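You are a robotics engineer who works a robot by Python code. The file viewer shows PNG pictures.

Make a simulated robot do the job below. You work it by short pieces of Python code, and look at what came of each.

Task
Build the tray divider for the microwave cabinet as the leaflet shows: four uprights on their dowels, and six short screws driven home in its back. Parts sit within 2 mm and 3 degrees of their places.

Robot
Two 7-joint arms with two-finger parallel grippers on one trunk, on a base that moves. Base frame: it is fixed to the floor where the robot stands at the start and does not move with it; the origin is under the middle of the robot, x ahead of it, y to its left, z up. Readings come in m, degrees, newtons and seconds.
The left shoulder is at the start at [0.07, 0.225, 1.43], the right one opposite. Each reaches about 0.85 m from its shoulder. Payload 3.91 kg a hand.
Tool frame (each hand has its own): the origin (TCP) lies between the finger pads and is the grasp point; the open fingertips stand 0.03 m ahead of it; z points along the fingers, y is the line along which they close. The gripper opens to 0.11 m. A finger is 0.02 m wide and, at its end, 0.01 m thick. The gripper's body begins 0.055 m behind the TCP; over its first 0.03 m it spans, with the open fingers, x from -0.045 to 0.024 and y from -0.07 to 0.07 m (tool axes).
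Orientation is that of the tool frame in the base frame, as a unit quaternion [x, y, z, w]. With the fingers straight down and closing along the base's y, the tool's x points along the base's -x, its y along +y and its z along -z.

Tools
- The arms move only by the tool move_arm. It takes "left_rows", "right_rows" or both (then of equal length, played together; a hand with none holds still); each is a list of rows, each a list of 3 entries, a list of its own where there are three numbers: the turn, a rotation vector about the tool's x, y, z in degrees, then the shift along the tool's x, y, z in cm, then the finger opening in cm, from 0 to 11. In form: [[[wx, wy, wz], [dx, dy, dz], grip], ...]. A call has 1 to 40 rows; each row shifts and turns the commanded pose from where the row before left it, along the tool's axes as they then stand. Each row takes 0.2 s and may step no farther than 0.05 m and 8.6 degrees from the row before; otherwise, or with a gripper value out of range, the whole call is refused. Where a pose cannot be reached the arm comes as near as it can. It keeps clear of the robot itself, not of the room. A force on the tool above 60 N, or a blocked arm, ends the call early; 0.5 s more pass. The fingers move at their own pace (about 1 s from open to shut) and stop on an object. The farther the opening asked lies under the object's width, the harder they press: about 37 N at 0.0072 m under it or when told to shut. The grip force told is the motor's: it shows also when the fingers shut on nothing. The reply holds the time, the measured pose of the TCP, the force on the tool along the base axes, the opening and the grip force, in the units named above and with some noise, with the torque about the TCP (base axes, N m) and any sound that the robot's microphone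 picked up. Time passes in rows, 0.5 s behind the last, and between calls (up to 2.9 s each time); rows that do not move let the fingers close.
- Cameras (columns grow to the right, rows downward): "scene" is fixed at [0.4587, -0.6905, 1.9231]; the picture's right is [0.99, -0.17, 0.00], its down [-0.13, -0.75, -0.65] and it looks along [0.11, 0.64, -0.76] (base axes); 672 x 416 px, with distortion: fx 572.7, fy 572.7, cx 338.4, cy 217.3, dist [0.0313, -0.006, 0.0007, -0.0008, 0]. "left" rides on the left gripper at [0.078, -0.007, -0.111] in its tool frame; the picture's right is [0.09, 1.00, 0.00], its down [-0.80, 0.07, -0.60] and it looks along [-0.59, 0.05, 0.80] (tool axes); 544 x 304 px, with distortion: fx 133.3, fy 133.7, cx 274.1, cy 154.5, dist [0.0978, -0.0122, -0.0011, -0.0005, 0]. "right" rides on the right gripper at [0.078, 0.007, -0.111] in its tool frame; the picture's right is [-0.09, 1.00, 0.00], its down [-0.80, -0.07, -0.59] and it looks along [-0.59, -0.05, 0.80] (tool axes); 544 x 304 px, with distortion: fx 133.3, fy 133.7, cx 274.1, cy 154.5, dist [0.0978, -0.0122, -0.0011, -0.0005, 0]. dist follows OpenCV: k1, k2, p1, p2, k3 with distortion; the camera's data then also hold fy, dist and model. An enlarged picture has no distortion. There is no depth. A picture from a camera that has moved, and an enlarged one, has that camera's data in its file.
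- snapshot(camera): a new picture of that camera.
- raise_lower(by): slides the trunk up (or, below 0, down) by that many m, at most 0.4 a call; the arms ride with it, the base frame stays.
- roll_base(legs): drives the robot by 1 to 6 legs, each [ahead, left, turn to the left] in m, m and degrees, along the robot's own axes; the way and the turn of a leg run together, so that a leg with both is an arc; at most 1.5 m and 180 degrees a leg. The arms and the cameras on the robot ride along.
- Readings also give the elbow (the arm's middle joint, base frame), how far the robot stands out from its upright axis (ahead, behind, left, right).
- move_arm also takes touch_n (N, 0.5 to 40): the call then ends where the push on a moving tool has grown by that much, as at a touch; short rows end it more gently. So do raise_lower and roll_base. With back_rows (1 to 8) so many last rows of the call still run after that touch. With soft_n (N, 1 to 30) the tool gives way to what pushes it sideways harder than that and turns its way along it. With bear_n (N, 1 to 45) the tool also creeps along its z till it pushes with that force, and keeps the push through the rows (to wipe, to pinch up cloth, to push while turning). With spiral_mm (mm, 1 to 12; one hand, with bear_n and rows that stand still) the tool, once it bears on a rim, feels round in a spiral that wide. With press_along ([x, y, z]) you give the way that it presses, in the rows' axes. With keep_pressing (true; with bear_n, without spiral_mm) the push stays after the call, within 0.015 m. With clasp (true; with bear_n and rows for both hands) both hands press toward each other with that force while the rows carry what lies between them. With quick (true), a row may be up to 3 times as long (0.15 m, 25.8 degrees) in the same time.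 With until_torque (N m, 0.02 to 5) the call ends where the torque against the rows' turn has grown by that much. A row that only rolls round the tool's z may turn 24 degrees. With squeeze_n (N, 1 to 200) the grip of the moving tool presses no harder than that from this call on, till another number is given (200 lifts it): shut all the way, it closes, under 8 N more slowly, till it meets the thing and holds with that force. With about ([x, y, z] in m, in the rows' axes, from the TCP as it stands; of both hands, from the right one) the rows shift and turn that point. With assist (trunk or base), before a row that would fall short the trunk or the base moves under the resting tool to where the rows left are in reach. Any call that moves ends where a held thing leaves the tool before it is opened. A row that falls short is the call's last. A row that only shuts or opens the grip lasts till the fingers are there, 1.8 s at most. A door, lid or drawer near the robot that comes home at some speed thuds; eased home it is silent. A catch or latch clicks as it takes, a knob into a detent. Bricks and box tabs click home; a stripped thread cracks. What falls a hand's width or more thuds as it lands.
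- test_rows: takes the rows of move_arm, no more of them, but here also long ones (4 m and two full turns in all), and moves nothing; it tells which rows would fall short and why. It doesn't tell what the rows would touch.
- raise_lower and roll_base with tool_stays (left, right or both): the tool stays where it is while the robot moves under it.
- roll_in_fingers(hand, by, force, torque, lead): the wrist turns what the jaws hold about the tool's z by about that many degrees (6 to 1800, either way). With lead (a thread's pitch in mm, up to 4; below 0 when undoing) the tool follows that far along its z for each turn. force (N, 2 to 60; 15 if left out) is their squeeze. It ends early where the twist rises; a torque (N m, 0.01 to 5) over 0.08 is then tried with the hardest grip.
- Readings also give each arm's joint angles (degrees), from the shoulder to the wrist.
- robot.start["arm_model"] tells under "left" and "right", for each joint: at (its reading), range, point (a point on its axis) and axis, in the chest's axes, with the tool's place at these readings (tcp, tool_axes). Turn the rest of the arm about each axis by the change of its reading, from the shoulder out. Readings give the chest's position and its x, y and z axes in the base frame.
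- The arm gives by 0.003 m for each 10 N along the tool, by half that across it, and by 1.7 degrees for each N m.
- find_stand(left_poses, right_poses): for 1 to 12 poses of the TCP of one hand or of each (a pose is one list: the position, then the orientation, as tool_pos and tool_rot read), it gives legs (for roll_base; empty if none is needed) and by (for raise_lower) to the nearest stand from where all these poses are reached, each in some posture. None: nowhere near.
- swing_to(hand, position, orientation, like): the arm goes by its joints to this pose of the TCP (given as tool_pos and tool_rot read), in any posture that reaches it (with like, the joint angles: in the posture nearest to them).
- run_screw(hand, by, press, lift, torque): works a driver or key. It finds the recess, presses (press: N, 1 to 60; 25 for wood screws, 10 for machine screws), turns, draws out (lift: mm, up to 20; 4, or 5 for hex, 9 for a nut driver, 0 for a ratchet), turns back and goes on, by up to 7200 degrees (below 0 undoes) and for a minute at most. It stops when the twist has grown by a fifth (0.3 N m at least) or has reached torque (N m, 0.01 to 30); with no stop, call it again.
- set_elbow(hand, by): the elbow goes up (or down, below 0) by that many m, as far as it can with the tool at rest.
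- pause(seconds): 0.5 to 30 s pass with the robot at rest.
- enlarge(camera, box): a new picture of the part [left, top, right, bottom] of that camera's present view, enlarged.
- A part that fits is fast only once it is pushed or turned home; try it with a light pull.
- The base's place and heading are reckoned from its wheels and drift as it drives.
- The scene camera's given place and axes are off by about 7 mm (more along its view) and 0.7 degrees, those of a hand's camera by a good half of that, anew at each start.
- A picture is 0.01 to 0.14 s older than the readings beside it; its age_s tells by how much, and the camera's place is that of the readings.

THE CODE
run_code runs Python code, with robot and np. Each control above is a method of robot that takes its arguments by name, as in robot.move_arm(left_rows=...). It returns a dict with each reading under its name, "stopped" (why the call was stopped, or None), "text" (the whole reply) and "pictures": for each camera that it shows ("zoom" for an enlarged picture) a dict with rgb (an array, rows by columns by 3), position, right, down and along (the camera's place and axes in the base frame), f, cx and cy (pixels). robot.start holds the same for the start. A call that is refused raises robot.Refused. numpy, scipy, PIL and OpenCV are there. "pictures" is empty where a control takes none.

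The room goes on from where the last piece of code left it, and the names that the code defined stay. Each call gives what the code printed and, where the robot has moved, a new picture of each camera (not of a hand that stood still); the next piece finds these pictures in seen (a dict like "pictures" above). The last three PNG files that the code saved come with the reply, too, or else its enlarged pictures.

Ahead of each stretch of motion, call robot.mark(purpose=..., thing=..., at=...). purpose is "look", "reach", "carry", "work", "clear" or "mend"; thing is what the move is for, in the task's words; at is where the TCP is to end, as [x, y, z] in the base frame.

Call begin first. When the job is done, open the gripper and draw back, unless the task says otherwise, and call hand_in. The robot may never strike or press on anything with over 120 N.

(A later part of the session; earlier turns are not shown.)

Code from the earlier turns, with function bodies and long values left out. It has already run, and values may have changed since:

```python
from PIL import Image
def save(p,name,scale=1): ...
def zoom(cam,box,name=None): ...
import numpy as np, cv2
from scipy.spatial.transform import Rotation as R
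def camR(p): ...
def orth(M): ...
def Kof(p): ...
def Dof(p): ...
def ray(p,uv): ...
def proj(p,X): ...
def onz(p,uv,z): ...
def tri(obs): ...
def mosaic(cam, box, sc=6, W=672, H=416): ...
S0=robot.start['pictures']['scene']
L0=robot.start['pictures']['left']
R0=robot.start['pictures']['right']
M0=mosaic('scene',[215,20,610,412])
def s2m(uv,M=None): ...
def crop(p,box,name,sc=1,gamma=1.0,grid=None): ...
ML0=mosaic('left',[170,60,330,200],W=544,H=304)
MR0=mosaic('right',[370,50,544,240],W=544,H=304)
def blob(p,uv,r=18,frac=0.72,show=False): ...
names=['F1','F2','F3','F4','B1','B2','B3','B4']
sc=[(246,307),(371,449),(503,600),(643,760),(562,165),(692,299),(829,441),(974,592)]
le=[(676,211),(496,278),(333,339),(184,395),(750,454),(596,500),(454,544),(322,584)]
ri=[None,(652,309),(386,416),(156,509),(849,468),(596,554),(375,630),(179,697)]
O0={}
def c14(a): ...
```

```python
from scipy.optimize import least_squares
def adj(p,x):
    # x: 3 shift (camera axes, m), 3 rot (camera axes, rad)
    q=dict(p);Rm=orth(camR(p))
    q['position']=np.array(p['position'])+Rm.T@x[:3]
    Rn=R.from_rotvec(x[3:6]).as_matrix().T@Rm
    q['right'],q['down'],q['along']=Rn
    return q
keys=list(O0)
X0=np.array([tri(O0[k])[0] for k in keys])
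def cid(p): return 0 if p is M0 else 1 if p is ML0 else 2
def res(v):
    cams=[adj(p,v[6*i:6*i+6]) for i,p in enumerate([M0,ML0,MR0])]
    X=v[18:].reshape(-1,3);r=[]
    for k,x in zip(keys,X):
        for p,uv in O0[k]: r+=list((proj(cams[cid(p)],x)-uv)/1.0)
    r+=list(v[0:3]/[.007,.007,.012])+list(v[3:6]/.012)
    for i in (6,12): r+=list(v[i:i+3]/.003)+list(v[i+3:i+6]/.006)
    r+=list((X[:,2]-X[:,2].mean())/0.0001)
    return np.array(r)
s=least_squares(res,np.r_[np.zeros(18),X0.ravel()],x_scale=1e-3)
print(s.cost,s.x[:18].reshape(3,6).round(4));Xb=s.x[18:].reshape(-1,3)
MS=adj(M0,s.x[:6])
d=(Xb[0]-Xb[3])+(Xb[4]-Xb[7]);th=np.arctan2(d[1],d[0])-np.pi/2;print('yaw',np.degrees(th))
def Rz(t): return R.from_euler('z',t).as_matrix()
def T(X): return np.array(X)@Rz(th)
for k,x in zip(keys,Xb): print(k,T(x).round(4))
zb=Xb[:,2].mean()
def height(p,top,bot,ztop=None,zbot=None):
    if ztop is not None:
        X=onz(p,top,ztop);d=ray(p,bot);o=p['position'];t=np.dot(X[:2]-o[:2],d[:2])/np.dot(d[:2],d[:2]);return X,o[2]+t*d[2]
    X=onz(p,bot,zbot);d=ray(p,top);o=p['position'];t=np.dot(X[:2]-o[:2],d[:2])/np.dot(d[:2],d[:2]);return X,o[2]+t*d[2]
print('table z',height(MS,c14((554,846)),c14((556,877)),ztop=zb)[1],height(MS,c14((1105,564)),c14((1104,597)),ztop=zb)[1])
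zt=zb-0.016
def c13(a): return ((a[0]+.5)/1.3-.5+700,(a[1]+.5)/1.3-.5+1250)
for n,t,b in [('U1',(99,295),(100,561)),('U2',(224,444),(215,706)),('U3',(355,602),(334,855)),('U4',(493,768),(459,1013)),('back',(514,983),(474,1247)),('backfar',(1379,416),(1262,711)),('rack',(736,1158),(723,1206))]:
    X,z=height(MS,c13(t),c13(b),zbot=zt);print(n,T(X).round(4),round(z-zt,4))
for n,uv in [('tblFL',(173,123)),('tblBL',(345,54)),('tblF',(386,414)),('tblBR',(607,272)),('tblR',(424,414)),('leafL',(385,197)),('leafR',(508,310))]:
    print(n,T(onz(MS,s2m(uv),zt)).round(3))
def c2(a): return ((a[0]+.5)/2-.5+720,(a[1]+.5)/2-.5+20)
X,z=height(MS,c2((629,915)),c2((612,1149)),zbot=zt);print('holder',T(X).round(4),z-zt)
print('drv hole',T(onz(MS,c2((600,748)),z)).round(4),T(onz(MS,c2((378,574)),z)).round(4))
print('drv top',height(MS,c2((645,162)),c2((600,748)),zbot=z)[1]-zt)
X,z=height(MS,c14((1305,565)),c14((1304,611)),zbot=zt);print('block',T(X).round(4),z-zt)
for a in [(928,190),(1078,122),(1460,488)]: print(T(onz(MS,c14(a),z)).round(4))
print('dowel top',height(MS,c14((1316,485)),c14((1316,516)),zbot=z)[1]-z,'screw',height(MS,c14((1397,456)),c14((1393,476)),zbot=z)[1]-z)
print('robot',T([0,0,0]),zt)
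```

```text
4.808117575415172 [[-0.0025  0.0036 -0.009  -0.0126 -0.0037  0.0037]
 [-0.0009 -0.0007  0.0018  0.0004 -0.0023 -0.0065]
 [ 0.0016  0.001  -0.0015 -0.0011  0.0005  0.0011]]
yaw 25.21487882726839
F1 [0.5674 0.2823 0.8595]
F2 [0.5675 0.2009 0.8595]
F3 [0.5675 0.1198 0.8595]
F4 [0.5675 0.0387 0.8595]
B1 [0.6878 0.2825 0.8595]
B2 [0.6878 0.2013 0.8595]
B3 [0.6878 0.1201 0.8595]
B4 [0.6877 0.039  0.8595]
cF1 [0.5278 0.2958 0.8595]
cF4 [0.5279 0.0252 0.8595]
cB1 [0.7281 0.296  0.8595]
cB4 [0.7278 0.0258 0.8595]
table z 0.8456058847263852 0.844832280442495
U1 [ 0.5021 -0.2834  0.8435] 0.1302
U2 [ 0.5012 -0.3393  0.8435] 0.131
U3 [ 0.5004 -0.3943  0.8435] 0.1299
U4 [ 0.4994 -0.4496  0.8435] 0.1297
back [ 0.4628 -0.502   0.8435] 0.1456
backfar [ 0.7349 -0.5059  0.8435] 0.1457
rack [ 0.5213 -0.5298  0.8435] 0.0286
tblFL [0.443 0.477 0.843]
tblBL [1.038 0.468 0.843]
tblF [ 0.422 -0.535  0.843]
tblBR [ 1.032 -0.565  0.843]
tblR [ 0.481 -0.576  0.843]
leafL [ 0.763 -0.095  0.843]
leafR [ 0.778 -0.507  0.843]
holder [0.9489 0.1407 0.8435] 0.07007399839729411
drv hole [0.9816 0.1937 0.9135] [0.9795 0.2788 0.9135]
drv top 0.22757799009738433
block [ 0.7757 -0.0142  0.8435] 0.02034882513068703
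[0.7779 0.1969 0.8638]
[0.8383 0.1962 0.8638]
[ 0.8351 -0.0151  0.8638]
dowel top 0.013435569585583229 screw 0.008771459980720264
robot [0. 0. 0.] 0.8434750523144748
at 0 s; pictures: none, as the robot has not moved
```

```python
AM=robot.start['arm_model']
def fk(side,q,full=False):
    m=AM[side];Rm=np.eye(3);t=np.zeros(3);pts=[];axs=[]
    for i in range(7):
        a=np.array(m['axis'][i]);a=a/np.linalg.norm(a);p=np.array(m['point'][i])
        pts.append(Rm@p+t);axs.append(Rm@a)
        Ri=R.from_rotvec(a*np.radians(q[i]-m['at'][i])).as_matrix()
        t=Rm@(p-Ri@p)+t;Rm=Rm@Ri
    P=Rm@np.array(m['tcp'])+t;O=Rm@orth(np.array(m['tool_axes']).T)
    return (P,O,np.array(pts),np.array(axs)) if full else (P,O)
def ik(side,P,O,q0,it=80):
    q=np.array(q0,float);rg=np.array(AM[side]['range']);mid=rg.mean(1);hw=(rg[:,1]-rg[:,0])/2
    for k in range(it):
        p,o,pts,axs=fk(side,q,True)
        e=np.r_[P-p,0.3*R.from_matrix(O@o.T).as_rotvec()]
        J=np.r_[np.cross(axs,p-pts).T,0.3*axs.T]
        Ji=J.T@np.linalg.inv(J@J.T+1e-4*np.eye(6))
        dq=Ji@e+(np.eye(7)-Ji@J)@(-0.15*((q-mid)/hw)**5)*(k<it-15)
        q=np.clip(q+np.clip(np.degrees(dq),-15,15),rg[:,0]+1,rg[:,1]-1)
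    p,o,pts,_=fk(side,q,True)
    return q,np.linalg.norm(P-p)+0.3*R.from_matrix(O@o.T).magnitude(),pts[3]
def ori(z,x):
    z=np.array(z,float);z/=np.linalg.norm(z);x=np.array(x,float);x=x-z*(x@z);x/=np.linalg.norm(x)
    return np.c_[x,np.cross(z,x),z]
Od=ori([0,0,-1],[-1,0,0]);Or=ori([0,0,-1],[0,-1,0]);Ol=ori([0,0,-1],[0,1,0])
qR=robot.start['right_joint angles'];qL=robot.start['left_joint angles']
tests=[('right','dowel far',[0.82,0.18,0.897],Or),('right','dowel r',[0.82,0.0,0.897],Or),('right','B1',[0.688,0.282,0.90],Or),('right','F4',[0.568,0.039,0.90],Or),
('right','U1 up',[0.628,0.282,1.04],Od),('right','U1',[0.628,0.282,0.98],Od),('right','rack',[0.6,-0.5,0.97],Od),('right','rackup',[0.6,-0.28,1.15],Od),
('left','dowel far',[0.82,0.18,0.897],Or),('left','dowel r',[0.79,0.0,0.897],Or),('left','B1',[0.688,0.282,0.90],Or),('left','F4',[0.568,0.039,0.90],Or),
('left','drv',[0.98,0.194,1.05],Od),('left','drvup',[0.98,0.194,1.13],Od),('left','screwpick',[0.82,0.0,1.05],Od),('left','screw',[0.57,0.04,1.27],Od),('left','screw2',[0.57,0.28,1.27],Od)]
for st in [(0.24,0.08,1.40),(0.30,0.08,1.40)]:
    print(st)
    for side,n,P,O in tests:
        q,e,el=ik(side,np.array(P)-st,O,[20,40,0,90,0,-60 if side=='right' else 60,0])
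        print(side,n,q.round(0),round(e,4),(el+st).round(2))
d=ray(S0,(48,236));o=S0['position']
for x in (0.05,0.1,0.15): print(o+d*(x-o[0])/d[0])
p=zoom('scene',[0,0,336,416],'a.png')
```

```text
(0.24, 0.08, 1.4)
right dowel far [ 66. -22. -12.   3.  -2. -54. -56.] 0.2498 [ 0.57 -0.03  1.31]
right dowel r [ 40.  -3. -19.  39. -41. -75. -34.] 0.0 [ 0.51 -0.13  1.18]
right B1 [ 37. -22. -41.  28. -20. -74. -22.] 0.1494 [ 0.48 -0.02  1.19]
right F4 [ -9.   4. -27. 101. -33. -92. -30.] 0.0 [ 0.28 -0.16  1.1 ]
right U1 up [  23.  -22.  -53.   70.   16. -105.   41.] 0.0589 [ 0.42 -0.02  1.15]
right U1 [ 20. -22. -49.  63.   2. -95.  51.] 0.0519 [ 0.41 -0.02  1.15]
right rack [  13.   11.   55.   83.  -24. -100.  -33.] 0.0 [ 0.38 -0.22  1.12]
right rackup [   6.    5.   23.  130.    3. -114.  -25.] 0.1967 [ 0.36 -0.18  1.1 ]
left dowel far [ -65.  146.   37.   77.  -34.   14. -108.] 0.4868 [0.54 0.46 1.5 ]
left dowel r [  69.  -22. -146.   15.  -31.   49.  -91.] 0.1597 [0.56 0.18 1.29]
left B1 [ -65.  146.   27.   97.  -29.    3. -111.] 0.2817 [0.54 0.46 1.49]
left F4 [-65. 146.  49. 115. -45. -16. -75.] 0.5305 [0.54 0.46 1.5 ]
left drv [ 65. -18.   1.  18.  10. -89.  -4.] 0.2001 [0.57 0.21 1.3 ]
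left drvup [ 89. -11.   1.   3.   0. -78.   9.] 0.1799 [0.6  0.25 1.42]
left screwpick [ 45. -22. -25.  47.  23. -97.  11.] 0.0281 [0.51 0.18 1.22]
left screw [-63. 146.  93. 117. -83.  24. 171.] 0.1838 [0.54 0.45 1.52]
left screw2 [-21. 132.  45. 137. -68.  37. 169.] 0.0 [0.4  0.51 1.59]
(0.3, 0.08, 1.4)
right dowel far [ 42. -20. -32.  29. -28. -72. -26.] 0.0 [ 0.56 -0.03  1.2 ]
right dowel r [ 23.  -3. -15.  63. -41. -85. -35.] 0.0 [ 0.5  -0.13  1.13]
right B1 [ 28. -22. -48.  44. -30. -79.  -9.] 0.0537 [ 0.5  -0.02  1.17]
right F4 [-16.  10. -32. 108. -35. -90. -22.] 0.0 [ 0.3  -0.19  1.11]
right U1 up [  17.  -22.  -61.   80.   17. -108.   47.] 0.0 [ 0.46 -0.02  1.14]
right U1 [ 14. -21. -59.  73.  11. -99.  50.] 0.0 [ 0.44 -0.02  1.14]
right rack [   8.    6.   62.   92.  -20. -102.  -43.] 0.0 [ 0.42 -0.2   1.11]
right rackup [  -3.    2.   28.  140.    4. -114.  -30.] 0.2112 [ 0.37 -0.17  1.1 ]
left dowel far [ -65.  146.   37.   86.  -35.    8. -105.] 0.432 [0.6  0.46 1.5 ]
left dowel r [  67.  -17. -110.   32.  -65.   -2. -128.] 0.0 [0.62 0.2  1.28]
left B1 [  63.   -3. -146.   21.   83.  114.   79.] 0.6258 [0.62 0.27 1.25]
left F4 [-65. 146.  48. 131. -47. -21. -71.] 0.4269 [0.6  0.46 1.5 ]
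left drv [ 63.  -5.  -5.  23. -33. -86.  40.] 0.0 [0.64 0.27 1.28]
left drvup [ 71.  -5.   2.  21. -54. -94.  58.] 0.0 [0.66 0.28 1.32]
left screwpick [  35.  -18.  -39.   65.   37. -105.    5.] 0.0 [0.54 0.2  1.18]
left screw [-62. 146.  98. 127. -83.  26. 171.] 0.2243 [0.59 0.45 1.53]
left screw2 [-17. 123.  51. 143. -73.  41. 171.] 0.0606 [0.43 0.54 1.57]
[0.05       0.04564718 1.1038989 ]
[ 0.1        -0.04441242  1.20411924]
[ 0.15       -0.13447202  1.30433959]
at 0 s; pictures: a.png
```

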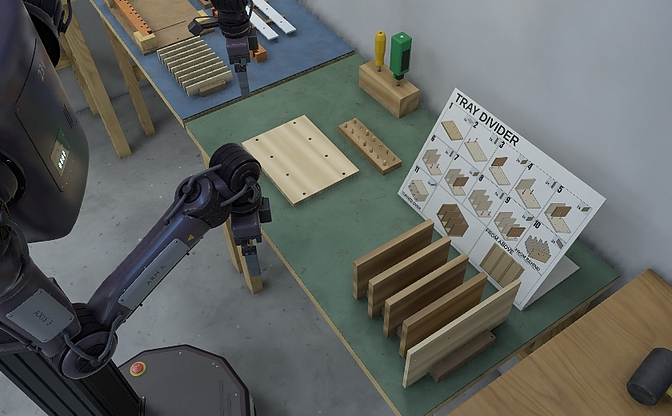

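```python
import time
_AM={s:dict(ax=np.array([np.array(a)/np.linalg.norm(a) for a in AM[s]['axis']]),pt=np.array(AM[s]['point']),at=np.array(AM[s]['at']),rg=np.array(AM[s]['range']),tcp=np.array(AM[s]['tcp']),O=orth(np.array(AM[s]['tool_axes']).T)) for s in AM}
def fkb(side,Q):
    m=_AM[side];N=len(Q);Rm=np.tile(np.eye(3),(N,1,1));t=np.zeros((N,3));pts=[];axs=[]
    for i in range(7):
        a=m['ax'][i];p=m['pt'][i]
        pts.append(Rm@p+t);axs.append(Rm@a)
        an=np.radians(Q[:,i]-m['at'][i]);K=np.array([[0,-a[2],a[1]],[a[2],0,-a[0]],[-a[1],a[0],0]])
        Ri=np.eye(3)+np.sin(an)[:,None,None]*K+(1-np.cos(an))[:,None,None]*(K@K)
        t=np.einsum('nij,nj->ni',Rm,p-Ri@p)+t;Rm=Rm@Ri
    return Rm@m['tcp']+t,Rm@m['O'],np.stack(pts,1),np.stack(axs,1)
def ikb(side,P,O,Q0=None,N=40,it=60,null=0.1):
    rg=_AM[side]['rg'];mid=rg.mean(1);hw=(rg[:,1]-rg[:,0])/2
    rs=np.random.RandomState(0)
    Q=mid+hw*rs.uniform(-.8,.8,(N,7)) if Q0 is None else np.array(Q0,float).reshape(-1,7)
    for k in range(it):
        p,o,pts,axs=fkb(side,Q)
        e=np.c_[P-p,0.3*R.from_matrix(O@o.transpose(0,2,1)).as_rotvec()]
        J=np.concatenate([np.cross(axs,p[:,None]-pts),0.3*axs],2).transpose(0,2,1)
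        Ji=J.transpose(0,2,1)@np.linalg.inv(J@J.transpose(0,2,1)+(2e-3 if k<15 else 1e-4)*np.eye(6))
        dq=np.einsum('nij,nj->ni',Ji,e)+np.einsum('nij,nj->ni',np.eye(7)-Ji@J,-null*3*((Q-mid)/hw)**5)*(k<it-10)
        dq=np.degrees(dq);dq/=np.maximum(1,np.abs(dq).max(1,keepdims=True)/20)
        Q=np.clip(Q+dq,rg[:,0]+.5,rg[:,1]-.5)
    p,o,pts,_=fkb(side,Q)
    err=np.linalg.norm(P-p,axis=1)+0.3*R.from_matrix(O@o.transpose(0,2,1)).magnitude()
    mar=np.minimum(Q-rg[:,0],rg[:,1]-Q).min(1)
    i=np.argmax(np.where(err<1e-3,mar,-err*1000))
    return Q[i],err[i],mar[i],pts[i,3]
t0=time.time()
for st in [(0.24,0.08,1.40),(0.28,0.12,1.42)]:
    print(st)
    for side,n,P,O in tests:
        q,e,m,el=ikb(side,np.array(P)-st,O)
        print(side,n,q.round(0),round(e,4),round(m),(el+st).round(2))
print(time.time()-t0)
```

```text
(0.24, 0.08, 1.4)
right dowel far [ 45. -22. -22.  24.   1. -73. -58.] 0.0526 1 [ 0.51 -0.03  1.22]
right dowel r [ 50.  -1. -36.  27. -58. -59. -11.] 0.0 22 [ 0.55 -0.13  1.22]
right B1 [ 38. -22. -41.  28. -20. -74. -22.] 0.1433 0 [ 0.48 -0.02  1.19]
right F4 [ -9.   7. -36. 102.   5. -91. -58.] 0.0 24 [ 0.28 -0.17  1.1 ]
right U1 up [  23.  -22.  -53.   70.   19. -105.   39.] 0.0514 0 [ 0.43 -0.02  1.16]
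right U1 [ 21. -22. -48.  63.  -4. -95.  56.] 0.0432 0 [ 0.41 -0.02  1.15]
right rack [ 51.  83. -79.  76. -62.   2.  83.] 0.0 22 [ 0.35 -0.44  1.37]
right rackup [-18. 120.   6. 125. -62.  15. 135.] 0.0 19 [ 0.37 -0.41  1.54]
left dowel far [  72.   -0. -120.   32.  -58.   14. -139.] 0.0 23 [0.59 0.28 1.3 ]
left dowel r [ 42. -22. -23.  27.   1. -73. 121.] 0.0043 0 [0.5  0.18 1.21]
left B1 [  70.   39. -107.   84.  -59.  -13. -135.] 0.0 25 [0.54 0.47 1.31]
left F4 [  1.   0. -52.  91.  32. -92. 110.] 0.0 23 [0.32 0.29 1.1 ]
left drv [ 75.  -9.  -2.   2.   0. -77.   9.] 0.0438 0 [0.6  0.25 1.34]
left drvup [ 81.  -9.  -1.   3.   0. -84.   9.] 0.0286 1 [0.6  0.25 1.38]
left screwpick [ 59. -20. -15.  27. -60. -86.  85.] 0.0 3 [0.56 0.19 1.27]
left screw [ 142.    7. -111.  115.  -53.   41. -157.] 0.0 15 [0.5  0.32 1.63]
left screw2 [-21. 132.  45. 137. -68.  37. 169.] 0.0 3 [0.4  0.51 1.59]
(0.28, 0.12, 1.42)
right dowel far [ 43. -17. -30.  26. -24. -69. -34.] 0.0 6 [ 0.55 -0.01  1.22]
right dowel r [ 33.   5. -21.  50. -56. -72. -20.] 0.0 28 [ 0.52 -0.12  1.18]
right B1 [ 29. -20. -46.  44. -36. -76.  -6.] 0.0 3 [0.49 0.01 1.18]
right F4 [-16.  10. -24. 105. -44. -86. -21.] 0.0 29 [ 0.29 -0.15  1.13]
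right U1 up [  19.  -16.  -62.   82.   34. -108.   30.] 0.0 7 [ 0.45 -0.01  1.15]
right U1 [ 12. -16. -54.  77.   5. -97.  51.] 0.0 7 [ 0.42 -0.01  1.14]
right rack [ 42.  85. -77.  72. -56.   7.  78.] 0.0 28 [ 0.38 -0.41  1.39]
right rackup [ -0. 117. -17. 128. -60.  11. 127.] 0.0 16 [ 0.37 -0.38  1.55]
left dowel far [  69.    1. -113.   41.  -59.    3. -136.] 0.0 24 [0.62 0.33 1.31]
left dowel r [ 38. -22. -29.  27.  -0. -71. 128.] 0.0536 0 [0.53 0.22 1.22]
left B1 [  65.   36. -105.   88.  -58.  -19. -130.] 0.0 26 [0.57 0.5  1.31]
left F4 [ -0.  -3. -60.  86.  39. -88. 111.] 0.0 20 [0.36 0.31 1.12]
left drv [ 73. -13.  -4.   2.   0. -75.  13.] 0.0169 0 [0.63 0.27 1.35]
left drvup [ 72. -12.  -4.  16.  -6. -88.  19.] 0.0 11 [0.63 0.28 1.35]
left screwpick [ 54. -22. -21.  30. -63. -85.  93.] 0.014 0 [0.58 0.22 1.28]
left screw [ 139.   -0. -105.  115.  -53.   37. -149.] 0.0 23 [0.55 0.32 1.64]
left screw2 [ -18.  140.   45.  144.  -54.   36. -172.] 0.0361 0 [0.43 0.52 1.64]
5.034177541732788
at 0 s; pictures: none, as the robot has not moved
```

```python
p=zoom('scene',[90,200,330,416],'a.png')
SS=adj(S0,s.x[:6])
for uv in [(241,293),(236,287),(248,289)]: print('leg',T(onz(SS,uv,0)).round(3))
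for z in (0.2,0.25,0.3):
  print(z,[onz(SS,uv,z)[:2].round(3).tolist() for uv in [(130,351),(172,344),(213,358),(235,392),(241,412)]])
tests2=[t for t in tests if t[0]=='right']+[('right','dowel far up',[0.82,0.18,0.95],Or),('right','B1 up',[0.688,0.282,0.96],Or),('right','F1',[0.568,0.282,0.90],Or),('right','backup',[0.6,-0.5,1.05],Od)]
for st in [(0.28,0.16,1.40),(0.26,0.20,1.40)]:
    print(st)
    for side,n,P,O in tests2:
        q,e,m,el=ikb(side,np.array(P)-st,O)
        print(side,n,q.round(0),round(e,4),round(m),(el+st).round(2))
p=zoom('left',[100,0,330,120],'b.png')
p=zoom('right',[340,0,544,110],'c.png')
```

```text
leg [0.491 0.4   0.   ]
leg [0.488 0.436 0.   ]
leg [ 0.522  0.4   -0.   ]
0.2 [[-0.079, 0.279], [0.056, 0.281], [0.188, 0.206], [0.252, 0.079], [0.267, 0.012]]
0.25 [[-0.063, 0.251], [0.067, 0.252], [0.195, 0.18], [0.258, 0.056], [0.272, -0.008]]
0.3 [[-0.048, 0.223], [0.079, 0.224], [0.203, 0.154], [0.264, 0.034], [0.278, -0.029]]
(0.28, 0.16, 1.4)
right dowel far [ 46.  -9. -37.  31. -54. -65.  -6.] 0.0 14 [ 0.57 -0.01  1.21]
right dowel r [ 28.   4.  -9.  58. -56. -81. -29.] 0.0 27 [ 0.5  -0.09  1.14]
right B1 [ 50. -13. -78.  45. -74. -41.  48.] 0.0 10 [0.57 0.02 1.22]
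right F4 [-24.  11. -22. 114.  -6. -88. -60.] 0.0 27 [ 0.24 -0.11  1.12]
right U1 up [ 105.  -18. -123.   89.  -53.   15. -162.] 0.0 5 [0.62 0.04 1.46]
right U1 [  10.  -10.  -53.   88.   11. -102.   43.] 0.0 13 [0.41 0.   1.11]
right rack [ 47.  84. -78.  63. -60.  10.  71.] 0.0 24 [ 0.38 -0.36  1.37]
right rackup [  7. 120. -25. 124. -61.  16. 119.] 0.0 20 [ 0.35 -0.33  1.54]
right dowel far up [  72.   -8. -100.   37.  -72.   -5.   45.] 0.0 12 [ 0.63 -0.01  1.31]
right B1 up [  72.  -13. -104.   60.  -73.  -10.   74.] 0.0 10 [0.62 0.02 1.31]
right F1 [  3.  -5. -56.  84.  -7. -91. -26.] 0.0 18 [ 0.38 -0.02  1.1 ]
right backup [-21. 106. -21.  76. -51.  24.  84.] 0.0 33 [ 0.39 -0.36  1.46]
(0.26, 0.2, 1.4)
right dowel far [ 48.  -6. -37.  29. -56. -62.  -8.] 0.0 17 [0.56 0.02 1.22]
right dowel r [ 31.   7.  -7.  52. -54. -78. -34.] 0.0 30 [ 0.5  -0.06  1.16]
right B1 [ 60.  -7. -94.  53. -71. -23.  57.] 0.0 13 [0.58 0.03 1.25]
right F4 [-24.   8. -18. 113.  15. -89. -86.] 0.0 26 [ 0.23 -0.06  1.12]
right U1 up [ 110.  -14. -129.   95.  -45.   16. -162.] 0.0 9 [0.6  0.06 1.49]
right U1 [   8.   -8.  -45.   92.   -0. -103.   46.] 0.0 12 [0.38 0.03 1.11]
right rack [ 19.  39.  58.  46. -56. -87. -10.] 0.0 28 [ 0.41 -0.23  1.19]
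right rackup [  2. 120. -23. 114. -59.  19. 113.] 0.0 25 [ 0.34 -0.29  1.54]
right dowel far up [ 41.  -8. -19.  44. -59. -82. -12.] 0.0 15 [0.54 0.02 1.19]
right B1 up [  75.   -6. -106.   66.  -71.   -8.   73.] 0.0 13 [0.61 0.02 1.32]
right F1 [  1.  -2. -49.  88. -17. -91. -25.] 0.0 21 [ 0.35 -0.    1.1 ]
right backup [-46. 112.  -9.  64. -41.  36.  89.] 0.0 20 [ 0.42 -0.31  1.46]
at 0 s; pictures: a.png, b.png, c.png
```

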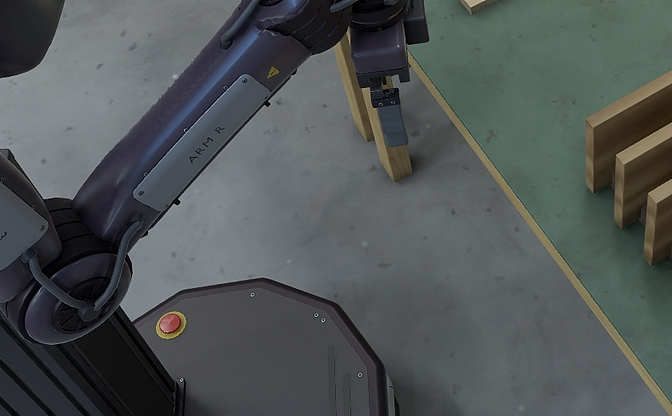

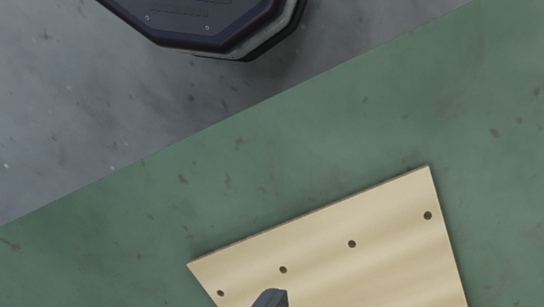

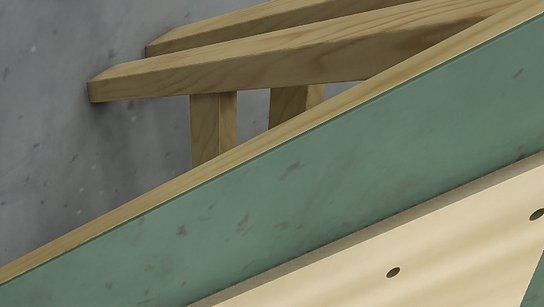

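```python
goal=Rz(th)@np.array([0.27,0.165,0])
w=Rz(-th/2)@goal/np.sinc(th/2/np.pi)
print(goal,w)
robot.mark(purpose='reach',thing='dowels',at=(goal+Rz(th)@np.array([0.3755,-0.0087,1.0673])).tolist())
r=robot.roll_base(legs=[[float(w[0]),float(w[1]),float(np.degrees(th))]])
print(r['text']);last=r
```

```text
[0.17398109 0.26430206 0.        ] [0.22932141 0.22173952 0.        ]
time: 2.6
left_tool_pos: [0.3326, 0.8633, 1.105]
left_tool_rot: [-0.214, 0.977, -0.002, -0.002]
left_wrist_force: [-0.6, 0.8, -0.6]
left_moment: [0.0, 0.01, 0.0]
left_grip_width: 0.11
left_finger_force: 0.0
left_joint angles: [-30.8, 104.4, 9.2, 102.3, -65.6, 7.4, 108.9]
left_elbow: [0.077, 0.7882, 1.4877]
right_tool_pos: [0.5216, 0.4198, 1.0673]
right_tool_rot: [-0.213, 0.977, -0.002, -0.001]
right_wrist_force: [0.3, -0.1, -0.3]
right_moment: [-0.01, 0.0, 0.01]
right_grip_width: 0.1101
right_finger_force: 0.1
right_joint angles: [3.3, -0.1, -37.3, 111.1, 4.7, -113.8, 32.9]
right_elbow: [0.3567, 0.1188, 1.1318]
trunk travel left (down, up): [-0.925, 0.015]
robot x, y, heading: [0.1734, 0.2675, 24.7]
stands out: [0.439, 0.265, 0.587, 0.286]
chest position: [0.1787, 0.2737, 1.4297]
chest axes: [[0.9084, 0.4181, -0.0037], [-0.4181, 0.9084, -0.0032], [0.002, 0.0045, 1.0]]
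at 3 s; pictures: scene, right, left
```

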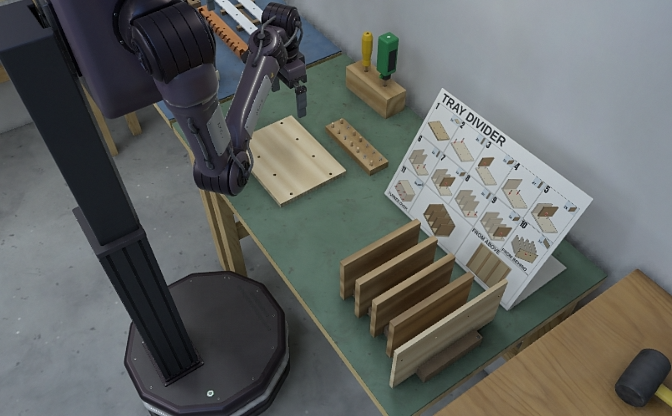

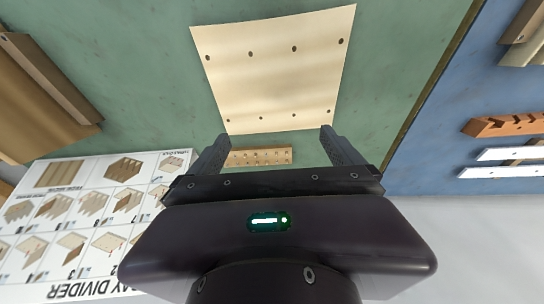

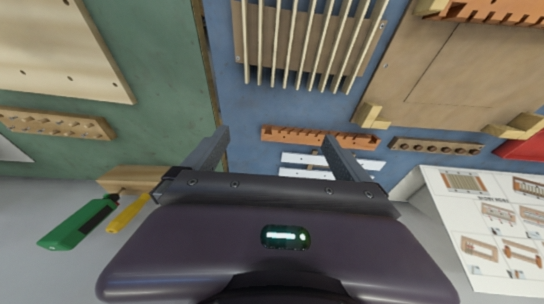

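```python
ps=[robot.snapshot(camera='right') for i in range(6)]
print(ps[0].keys())
for q in ps: 
    p=q['pictures']['right'];print(p['position'],p['along'],p['right'],q.get('right_tool_pos'),q.get('right_tool_rot'))
MR1=mosaic('right',[180,0,370,190],W=544,H=304)
save(MR1,'a.png')
p=zoom('scene',[255,50,367,130],'b.png');Z1=p
ML1=mosaic('left',[0,50,170,260],W=544,H=304)
save(ML1,'c.png')
```

```text
dict_keys(['stopped', 'text', 'taken', 'pictures'])
[0.4469 0.3922 1.1775] [ 0.5577  0.1986 -0.8059] [-0.3374  0.9414 -0.0015] None None
[0.4469 0.3922 1.1775] [ 0.5577  0.1986 -0.8059] [-0.3374  0.9414 -0.0015] None None
[0.4469 0.3922 1.1775] [ 0.5577  0.1986 -0.8059] [-0.3374  0.9414 -0.0015] None None
[0.4469 0.3922 1.1775] [ 0.5577  0.1986 -0.8059] [-0.3374  0.9414 -0.0015] None None
[0.4469 0.3922 1.1775] [ 0.5577  0.1986 -0.8059] [-0.3374  0.9414 -0.0015] None None
[0.4469 0.3922 1.1775] [ 0.5577  0.1986 -0.8059] [-0.3374  0.9414 -0.0015] None None
at 3 s; pictures: a.png, b.png, c.png
```

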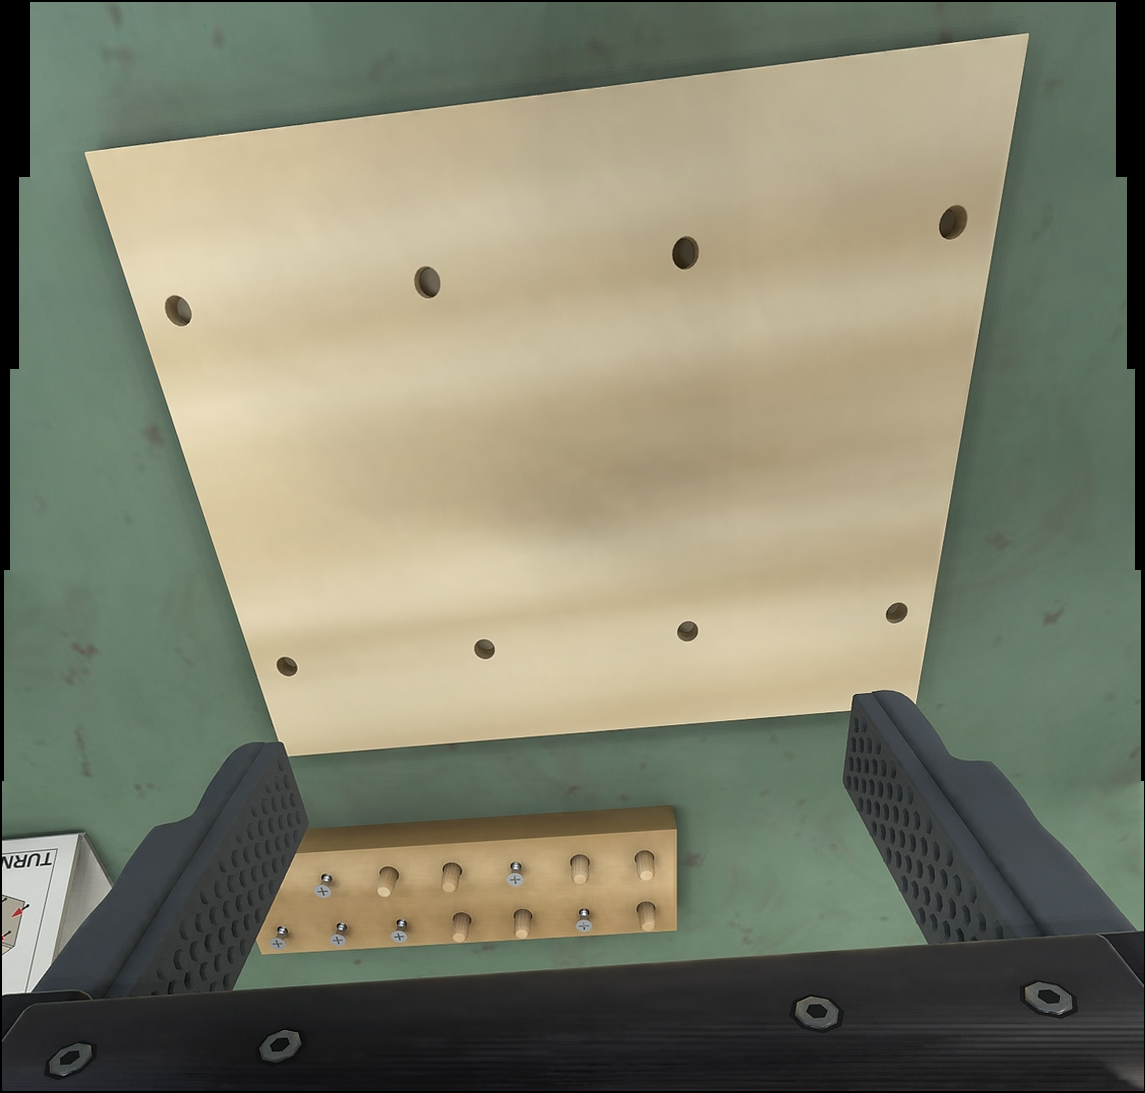

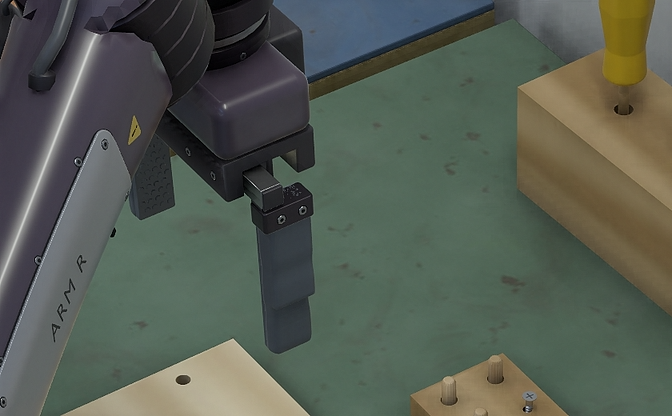

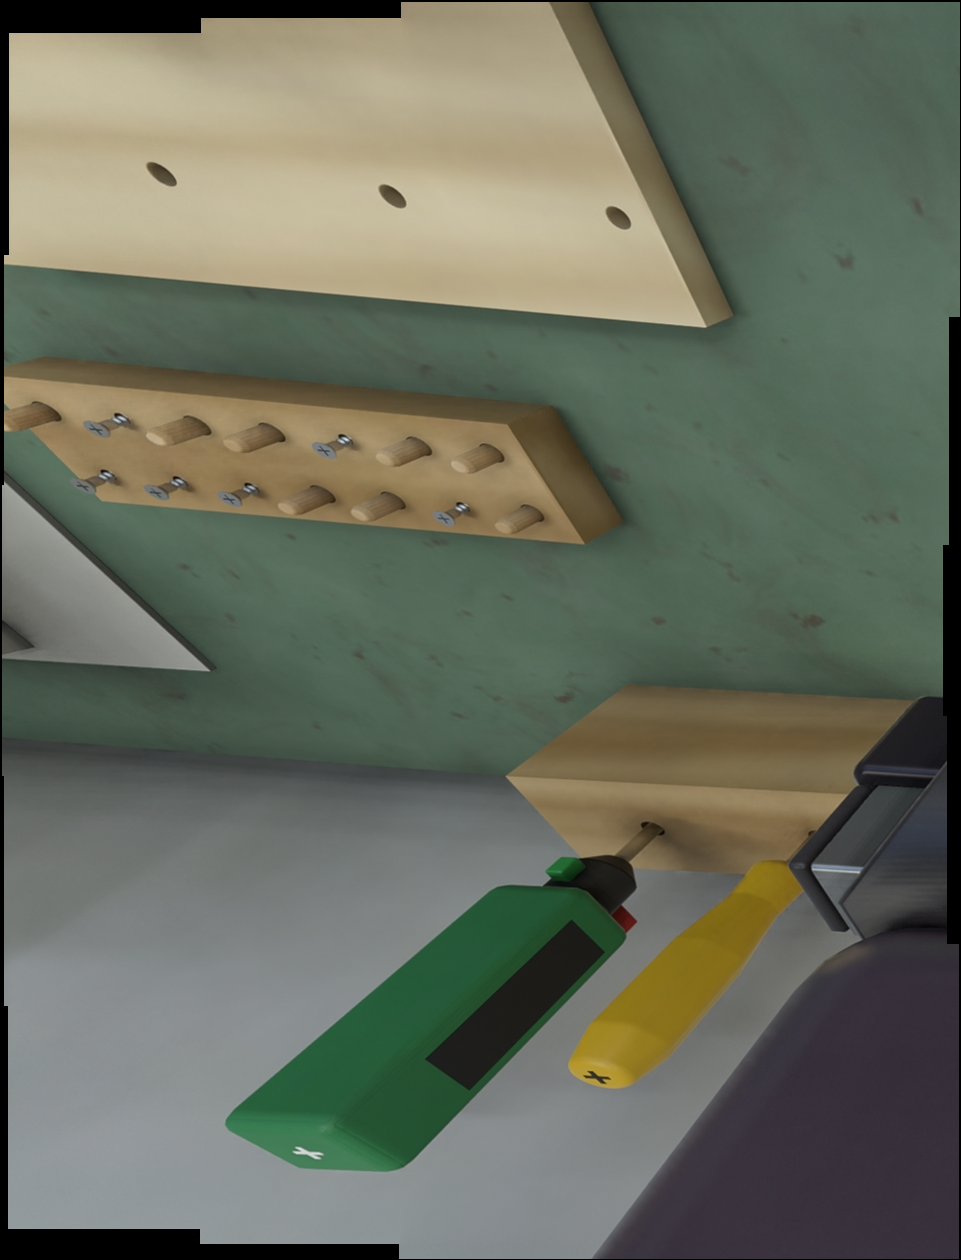

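```python
print(last['right_tool_pos'],last['right_tool_rot'])
# ---- bundle adjustment store
VIEWS={};OBS=[]
def addview(n,p,cam,frame): VIEWS[n]=(p,cam,frame)
addview('M0',M0,'scene',None);addview('ML0',ML0,'left',0);addview('MR0',MR0,'right',0);addview('MR1',MR1,'right',1);addview('ML1',ML1,'left',1)
for k,o in O0.items():
    for p,uv in o: OBS.append((['M0','ML0','MR0'][cid(p)],k,np.array(uv,float),1.0))
for n,uv in zip(names,[(953,222),(685,252),(428,282),(178,311),(896,613),(688,631),(485,649),(287,666)]):
    OBS.append(('MR1',n,blob(MR1,uv,24,0.8)[0],1.0))
for n,uv in [('cF1',(1028.5,33)),('cF4',(85,152))]: OBS.append(('MR1',n,np.array(uv,float),1.0))
for n,uv in [('B1',(618,217)),('B2',(392,196)),('B3',(161,174))]: OBS.append(('ML1',n,blob(ML1,uv,24,0.8)[0],1.0))
OBS.append(('ML1','cB1',np.array([705,327.]),1.0))
# block corners, dowel tops and screw heads
for v,n,uv in [('M0','kNL',c14((928,190))),('M0','kFL',c14((1078,122))),('M0','kFR',c14((1460,488))),('MR0','kNL',(563,703)),('MR1','kNL',(677,829)),('MR1','kFL',(676,930)),('MR1','kFR',(262,954)),('ML1','kNL',(508,424)),('ML1','kFL',(584,544)),('ML1','kFR',(102,500))]:
    OBS.append((v,n,np.array(uv,float),1.5))
for n,a,b in [('dN0',(990,166),(646,874)),('dN1',(1042,218),(580,878)),('dN3',(1148,321),(450,885)),('dN4',(1203,374),(384,890)),('dN6',(1316,485),None),('dF0',(1066,132),(648,925)),('dF2',(1170,232),(521,932)),('dF3',(1225,284),(459,936)),
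              ('sN2',(1097,277),(515,879)),('sN5',(1262,439),(323,891)),('sF1',(1121,191),(584,925)),('sF4',(1283,346),(399,936)),('sF5',(1340,401),(338,940)),('sF6',(1397,456),(277,943))]:
    OBS.append(('M0',n,np.array(c14(a)),1.5))
    if b: OBS.append(('MR1',n,np.array(b,float),1.5))
CAL={'scene':s.x[:6].copy(),'left':s.x[6:12].copy(),'right':s.x[12:18].copy()};FR={0:np.zeros(3),1:np.zeros(3)};CUR=1;PTS={}
NOM={'left':dict(p=np.array([0.078,-0.007,-0.111])),'right':dict(p=np.array([0.078,0.007,-0.111]))}
def toolpose(r,side): return np.array(r[side+'_tool_pos'],float),R.from_quat(r[side+'_tool_rot']).as_matrix()
for side,lst in (('right',[(robot.start,R0),(last,last['pictures']['right'])]),('left',[(robot.start,L0),(last,last['pictures']['left'])])):
    for rr,p in lst:
        P,O=toolpose(rr,side);print(side,((p['position']-P)@O).round(4),(camR(p)@O).round(4).tolist())
```

```text
[0.5216, 0.4198, 1.0673] [-0.213, 0.977, -0.002, -0.001]
Traceback (most recent call last):
  File "code14", line 24, in <module>
    for side,lst in (('right',[(robot.start,R0),(last,last['pictures']['right'])]),('left',[(robot.start,L0),(last,last['pictures']['left'])])):
                                                      ~~~~~~~~~~~~~~~~^^^^^^^^^
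KeyError: 'right'
at 3 s; pictures: none, as the robot has not moved
```

```python
for side,lst in (('right',[(robot.start,R0),(last,seen['right'])]),('left',[(robot.start,L0),(last,seen['left'])])):
    Ms=[]
    for rr,p in lst:
        P,O=toolpose(rr,side);print(side,((p['position']-P)@O).round(4),(camR(p)@O).round(4).tolist());Ms.append(camR(p)@O)
    NOM[side]['R']=orth(np.mean(Ms,0))
def tool_from_cam(p,side):
    O=orth(camR(p)).T@NOM[side]['R'];return np.array(p['position'])-O@NOM[side]['p'],O
def inframe(p,f):
    # picture pose from odometry frame f into the current frame
    if f is None or f==CUR: return p
    x=FR[f];q=dict(p);Rm=Rz(x[2]);q['position']=Rm@p['position']+[x[0],x[1],0]
    for k in ('right','down','along'): q[k]=Rm@np.array(p[k])
    return q
def cal(p,cam,f=None): return inframe(adj(p,CAL[cam]),f)
def toolcam(p,side):
    q=dict(p);q['position']=NOM[side]['p'];q['right'],q['down'],q['along']=NOM[side]['R'];return adj(q,CAL[side])
TOBS=[]  # (picture, side, tool point, uv, sigma)
def fproj(p,X):
    c=(X-p['position'])@camR(p).T;return np.c_[p['f']*c[:,0]/c[:,2]+p['cx'],p['f']*c[:,1]/c[:,2]+p['cy']]
def BA(verbose=True,vs=(0.0002,0.0005)):
    global CAL,FR,PTS
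    cnt={}
    for v,n,uv,sg in OBS: cnt.setdefault(n,[]).append((v,uv))
    pn=[n for n in cnt if len(cnt[n])>1]
    for n in pn:
        if n not in PTS: PTS[n]=tri([(cal(*VIEWS[v]),uv) for v,uv in cnt[n]])[0]
    fs=[f for f in FR if f!=CUR];hv=[v for v in VIEWS if VIEWS[v][1]!='scene']
    byv={v:[(pn.index(n),uv,sg) for vv,n,uv,sg in OBS if vv==v and n in pn] for v in VIEWS}
    byv={v:(np.array([a[0] for a in l]),np.array([a[1] for a in l]),np.array([a[2] for a in l])) for v,l in byv.items() if l}
    hv=[v for v in hv if v in byv]
    x0=np.r_[CAL['scene'],CAL['left'],CAL['right'],np.ravel([FR[f] for f in fs]),np.zeros(6*len(hv)),np.ravel([PTS[n] for n in pn])]
    n1=18+3*len(fs);n2=n1+6*len(hv)
    flat=[i for i,n in enumerate(pn) if n in names or n[:2] in('cF','cB')]
    def un(x):
        CAL['scene'],CAL['left'],CAL['right']=x[:6].copy(),x[6:12].copy(),x[12:18].copy()
        for i,f in enumerate(fs): FR[f]=x[18+3*i:21+3*i].copy()
        return x[n1:n2].reshape(-1,6),x[n2:].reshape(-1,3)
    def res(x,rep=False):
        dv,X=un(x);r=[]
        for v,(ii,uv,sg) in byv.items():
            p=cal(*VIEWS[v])
            if v in hv: p=adj(p,dv[hv.index(v)])
            e=fproj(p,X[ii])-uv;r.append((e/sg[:,None]).ravel())
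            if rep: print(v,'rms',np.sqrt((e**2).mean()).round(2),'worst',pn[ii[np.abs(e).max(1).argmax()]],np.abs(e).max().round(1),(dv[hv.index(v)]*1000).round(2) if v in hv else '')
        for p,side,Xt,uv,sg in TOBS:
            e=fproj(toolcam(p,side),np.array([Xt]))[0]-uv;r.append(e/sg)
            if rep: print('tool',Xt,e.round(1))
        r+=[x[0:3]/.012,x[3:6]/.012,x[6:9]/.003,x[9:12]/.006,x[12:15]/.003,x[15:18]/.006,x[18:n1]/0.01,(dv[:,:3]/vs[0]).ravel(),(dv[:,3:]/vs[1]).ravel(),(X[flat,2]-X[flat,2].mean())/0.0001]
        return np.concatenate(r)
    so=least_squares(res,x0,x_scale=1e-3,loss='soft_l1',f_scale=2.0,max_nfev=30)
    dv,X=un(so.x)
    for n,xx in zip(pn,X): PTS[n]=xx
    if verbose:
        res(so.x,True);print({k:(v*1000).round(1) for k,v in CAL.items()},{k:(v*1000).round(1) for k,v in FR.items()})
    return so
t0=time.time();so=BA();print(time.time()-t0)
for n,x in PTS.items(): print(n,T(x).round(4))
tc=toolcam(MR1,'right')
for uv,y in [((284,743),-.055),((307,825),-.055),((853,696),.055),((843,783),.055)]:
    d=ray(tc,uv);print((tc['position']+d*(y-tc['position'][1])/d[1]).round(4))
```

```text
right [ 0.0794  0.0082 -0.11  ] [[-0.0893, 0.996, 0.0009], [-0.8013, -0.0713, -0.594], [-0.5916, -0.0538, 0.8044]]
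right [ 0.0797  0.0056 -0.11  ] [[-0.0851, 0.9964, -0.0022], [-0.8015, -0.0697, -0.594], [-0.592, -0.0488, 0.8044]]
left [ 0.0797 -0.0059 -0.1113] [[0.0878, 0.9961, -0.0], [-0.8, 0.0705, -0.5959], [-0.5937, 0.0524, 0.8031]]
left [ 0.0786 -0.007  -0.1123] [[0.0882, 0.9961, -0.0008], [-0.8005, 0.0704, -0.5951], [-0.5927, 0.0531, 0.8036]]
M0 rms 0.29 worst cF4 1.0 
ML0 rms 0.22 worst cB4 0.6 [-0.06 -0.03 -0.03  0.06 -0.2   0.02]
MR0 rms 0.24 worst cB1 0.6 [ 0.07  0.05 -0.02 -0.12  0.13  0.07]
MR1 rms 0.27 worst kFR 1.0 [-0.07 -0.04  0.01  0.12 -0.14 -0.08]
ML1 rms 0.3 worst cB1 0.7 [ 0.06  0.02  0.04 -0.08  0.17 -0.07]
{'scene': array([ -4.6,   0.2,  -9.2, -14.4,  -0.4,   8.4]), 'left': array([-0.7, -2.1,  2.8, -2.8, -3.6, -8.9]), 'right': array([ 0.9,  1.9, -2.3, -0.4, -1.1, -0.1])} {0: array([ 0.5,  5.6, -6.9]), 1: array([0., 0., 0.])}
2.8230364322662354
F1 [0.5721 0.2824 0.8592]
F2 [0.5718 0.2012 0.8592]
F3 [0.5714 0.1201 0.8593]
F4 [0.571  0.0389 0.8593]
B1 [0.6924 0.2818 0.8593]
B2 [0.6921 0.2006 0.8592]
B3 [0.6916 0.1195 0.8592]
B4 [0.6912 0.0383 0.8593]
cF1 [0.5325 0.296  0.8592]
cF4 [0.5312 0.0259 0.8592]
cB1 [0.7326 0.2948 0.8593]
cB4 [0.7312 0.0248 0.8592]
kNL [0.7814 0.1943 0.8651]
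kFL [0.8414 0.1928 0.8653]
kFR [ 0.8377 -0.0174  0.8646]
dN0 [0.7956 0.1787 0.879 ]
dN1 [0.7954 0.1488 0.8782]
dN3 [0.7943 0.0891 0.8781]
dN4 [0.7935 0.0587 0.8789]
dF0 [0.8261 0.1785 0.8784]
dF2 [0.8243 0.1181 0.8792]
dF3 [0.8242 0.0881 0.8788]
sN2 [0.7958 0.1187 0.8745]
sN5 [0.7945 0.0285 0.8741]
sF1 [0.8266 0.148  0.8743]
sF4 [0.8249 0.058  0.8745]
sF5 [0.8246 0.0277 0.8742]
sF6 [ 0.8237 -0.0024  0.8745]
[ 0.006 -0.055  0.034]
[-0.0123 -0.055   0.0323]
[0.0087 0.055  0.029 ]
[-0.0096  0.055   0.0284]
at 3 s; pictures: none, as the robot has not moved
```

```python
for uv,x,y in [((284,743),.009,-.055),((307,825),-.009,-.055),((853,696),.009,.055),((843,783),-.009,.055)]:
    TOBS.append((MR1,'right',[x,y,0.03],np.array(uv,float),4.0))
so=BA()
from scipy.spatial.transform import Slerp
RT=Rz(th)
def W(X): return RT@np.array(X,float)
def snap(side): return robot.snapshot(camera=side)['pictures'][side]
def cur(side):
    P,O=tool_from_cam(snap(side),side);return RT.T@P,RT.T@O   # table axes
def dense(P0,O0_,wps,rad=0.02,n=600):
    # wps: list of (P,O or None); position corners rounded; orientation slerped between the waypoints that give one
    Ps=[np.array(P0,float)]+[np.array(w[0],float) for w in wps]
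    Os=[O0_]+[w[1] for w in wps]
    if Os[-1] is None: Os[-1]=[o for o in Os if o is not None][-1]
    L=np.array([max(np.linalg.norm(Ps[i+1]-Ps[i]),1e-5) for i in range(len(Ps)-1)]);S=np.r_[0,np.cumsum(L)]
    ss=np.linspace(0,S[-1],n);X=np.c_[[np.interp(ss,S,[p[k] for p in Ps]) for k in range(3)]].T
    for i in range(1,len(Ps)-1):
        rr=wps[i-1][2] if len(wps[i-1])>2 else rad
        rr=min(rr,L[i-1]*0.5,L[i]*0.5)
        if rr<1e-4: continue
        a=Ps[i]+(Ps[i-1]-Ps[i])*rr/L[i-1];b=Ps[i]+(Ps[i+1]-Ps[i])*rr/L[i]
        m=np.abs(ss-S[i])<rr;t=((ss[m]-S[i]+rr)/(2*rr))[:,None]
        X[m]=(1-t)**2*a+2*t*(1-t)*Ps[i]+t**2*b
    idx=[i for i,o in enumerate(Os) if o is not None]
    Rs=Slerp(S[idx],R.from_matrix([Os[i] for i in idx]))(np.clip(ss,0,S[-1]))
    return X,Rs
def timing(paths,v,w):
    dt=np.max([np.maximum(np.linalg.norm(np.diff(X,axis=0),axis=1)/v,np.degrees((Rs[:-1].inv()*Rs[1:]).magnitude())/w) for X,Rs in paths],0)+1e-9
    tau=np.r_[0,np.cumsum(dt)];n=max(int(np.ceil(tau[-1]+1.6)),2)
    sp=np.minimum(1,np.minimum((np.arange(n)+1)/2.3,(n-np.arange(n))/2.8))
    while sp.sum()<tau[-1]:
        n+=1;sp=np.minimum(1,np.minimum((np.arange(n)+1)/2.3,(n-np.arange(n))/2.8))
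    return np.interp(np.r_[0,np.cumsum(sp)]/sp.sum()*tau[-1],tau,np.arange(len(tau)))
def torows(X,Rs,u,grip):
    Pk=np.c_[[np.interp(u,np.arange(len(X)),X[:,k]) for k in range(3)]].T;Rk=Slerp(np.arange(len(X)),Rs)(u)
    rows=[]
    for k in range(1,len(u)):
        g=grip(k/(len(u)-1),Pk[k]) if callable(grip) else grip
        rows.append([np.degrees((Rk[k-1].inv()*Rk[k]).as_rotvec()).round(4).tolist(),(Rk[k-1].inv().apply(Pk[k]-Pk[k-1])*100).round(4).tolist(),float(g)])
    return rows
def plan(side,wps,grip,v=0.04,w=8.0,start=None,rad=0.02):
    P0,O0_=start or cur(side);pa=dense(P0,O0_,wps,rad);return torows(*pa,timing([pa],v,w),grip)
LOG=[]
def rep(r,side):
    P,O=toolpose(r,side)
    print(side,'stopped',r['stopped'],'| pos',T(P).round(4),'F',T(r[side+'_wrist_force']).round(1),'M',T(r[side+'_moment']).round(2),'w',r[side+'_grip_width'],r[side+'_finger_force'],'q',r[side+'_joint angles'],'trunk',r['trunk travel left (down, up)'][1])
    ex=[l for l in r['text'].split('\n') if not any(l.startswith(k) for k in('time','left_','right_','trunk','robot x','stands','chest'))]
    if ex: print('   ',ex)
def mv(side,rows,**kw):
    global last
    r=robot.move_arm(**{side+'_rows':rows},**kw);last=r;LOG.append(r);rep(r,side);return r
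def mark(purpose,thing,at): robot.mark(purpose=purpose,thing=thing,at=W(at).round(4).tolist())
def still(g,n=1): return [[[0,0,0],[0,0,0],g] for i in range(n)]
def tp(n): return T(PTS[n])
print(cur('right'))
d=tp('dN0');h=tp('F1');h2=tp('B1');d2=tp('dF0')
up=lambda z:np.array([0,0,z])
rows=plan('right',[(d+up(0.06),Or)],1.8)
print(len(rows));print(robot.test_rows(right_rows=rows)['text'])
rows=plan('right',[(d+up(0.06),Or),(d+up(.02),Or),(d+up(.06),Or),(h+up(.06),Or),(h+up(.035),Or),(d2+up(.06),Or),(d2+up(.02),Or),(h2+up(.035),Or)],1.8,v=0.049)
print(len(rows));print(robot.test_rows(right_rows=rows)['text'])
```

```text
M0 rms 0.29 worst cF4 1.1 
ML0 rms 0.22 worst cB4 0.6 [-0.06 -0.03 -0.03  0.06 -0.21  0.01]
MR0 rms 0.24 worst cB1 0.6 [ 0.07  0.05 -0.02 -0.13  0.13  0.08]
MR1 rms 0.27 worst kFR 1.0 [-0.06 -0.04  0.02  0.12 -0.13 -0.08]
ML1 rms 0.3 worst cB1 0.7 [ 0.06  0.02  0.04 -0.08  0.18 -0.06]
tool [0.009, -0.055, 0.03] [-2.2  1.8]
tool [-0.009, -0.055, 0.03] [ 0.2 -2.9]
tool [0.009, 0.055, 0.03] [0.9 2.1]
tool [-0.009, 0.055, 0.03] [ 0.5 -1.8]
{'scene': array([ -6.5,   1.2, -11.7, -14.4,   0.2,   9.3]), 'left': array([-1. , -2.5,  1.4, -2.6, -4.4, -7.9]), 'right': array([ 0.1,  1.1, -3.9, -0.3, -1.8,  0.9])} {0: array([ 0.4,  4.8, -6.9]), 1: array([0., 0., 0.])}
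(array([0.64903685, 0.15655916, 1.06630451]), array([[-0.99995904,  0.00863728, -0.0027033 ],
       [ 0.00864243,  0.99996085, -0.00190117],
       [ 0.00268677, -0.00192446, -0.99999454]]))
13
right hand would fall short: row 2, 3, 4, 5, 6, 7, 8, 9, 10, 11, 12, 13 (row 2: the arm would meet the robot's body; short by 0.015 m and 7.0 degrees; another posture of the arm reaches the last pose; with assist the robot looks for a place from which the rows are in reach)
29
right hand would fall short: row 2, 3, 4, 5, 6, 7, 8, 9, 10, 11, 12, 15, 16, 17, 18, 21, 22, 23, 24, 27, 28, 29 (row 2: the arm would meet the robot's body; short by 0.015 m and 7.0 degrees; another posture of the arm reaches the last pose; with assist the robot looks for a place from which the rows are in reach)
at 3 s; pictures: scene
```

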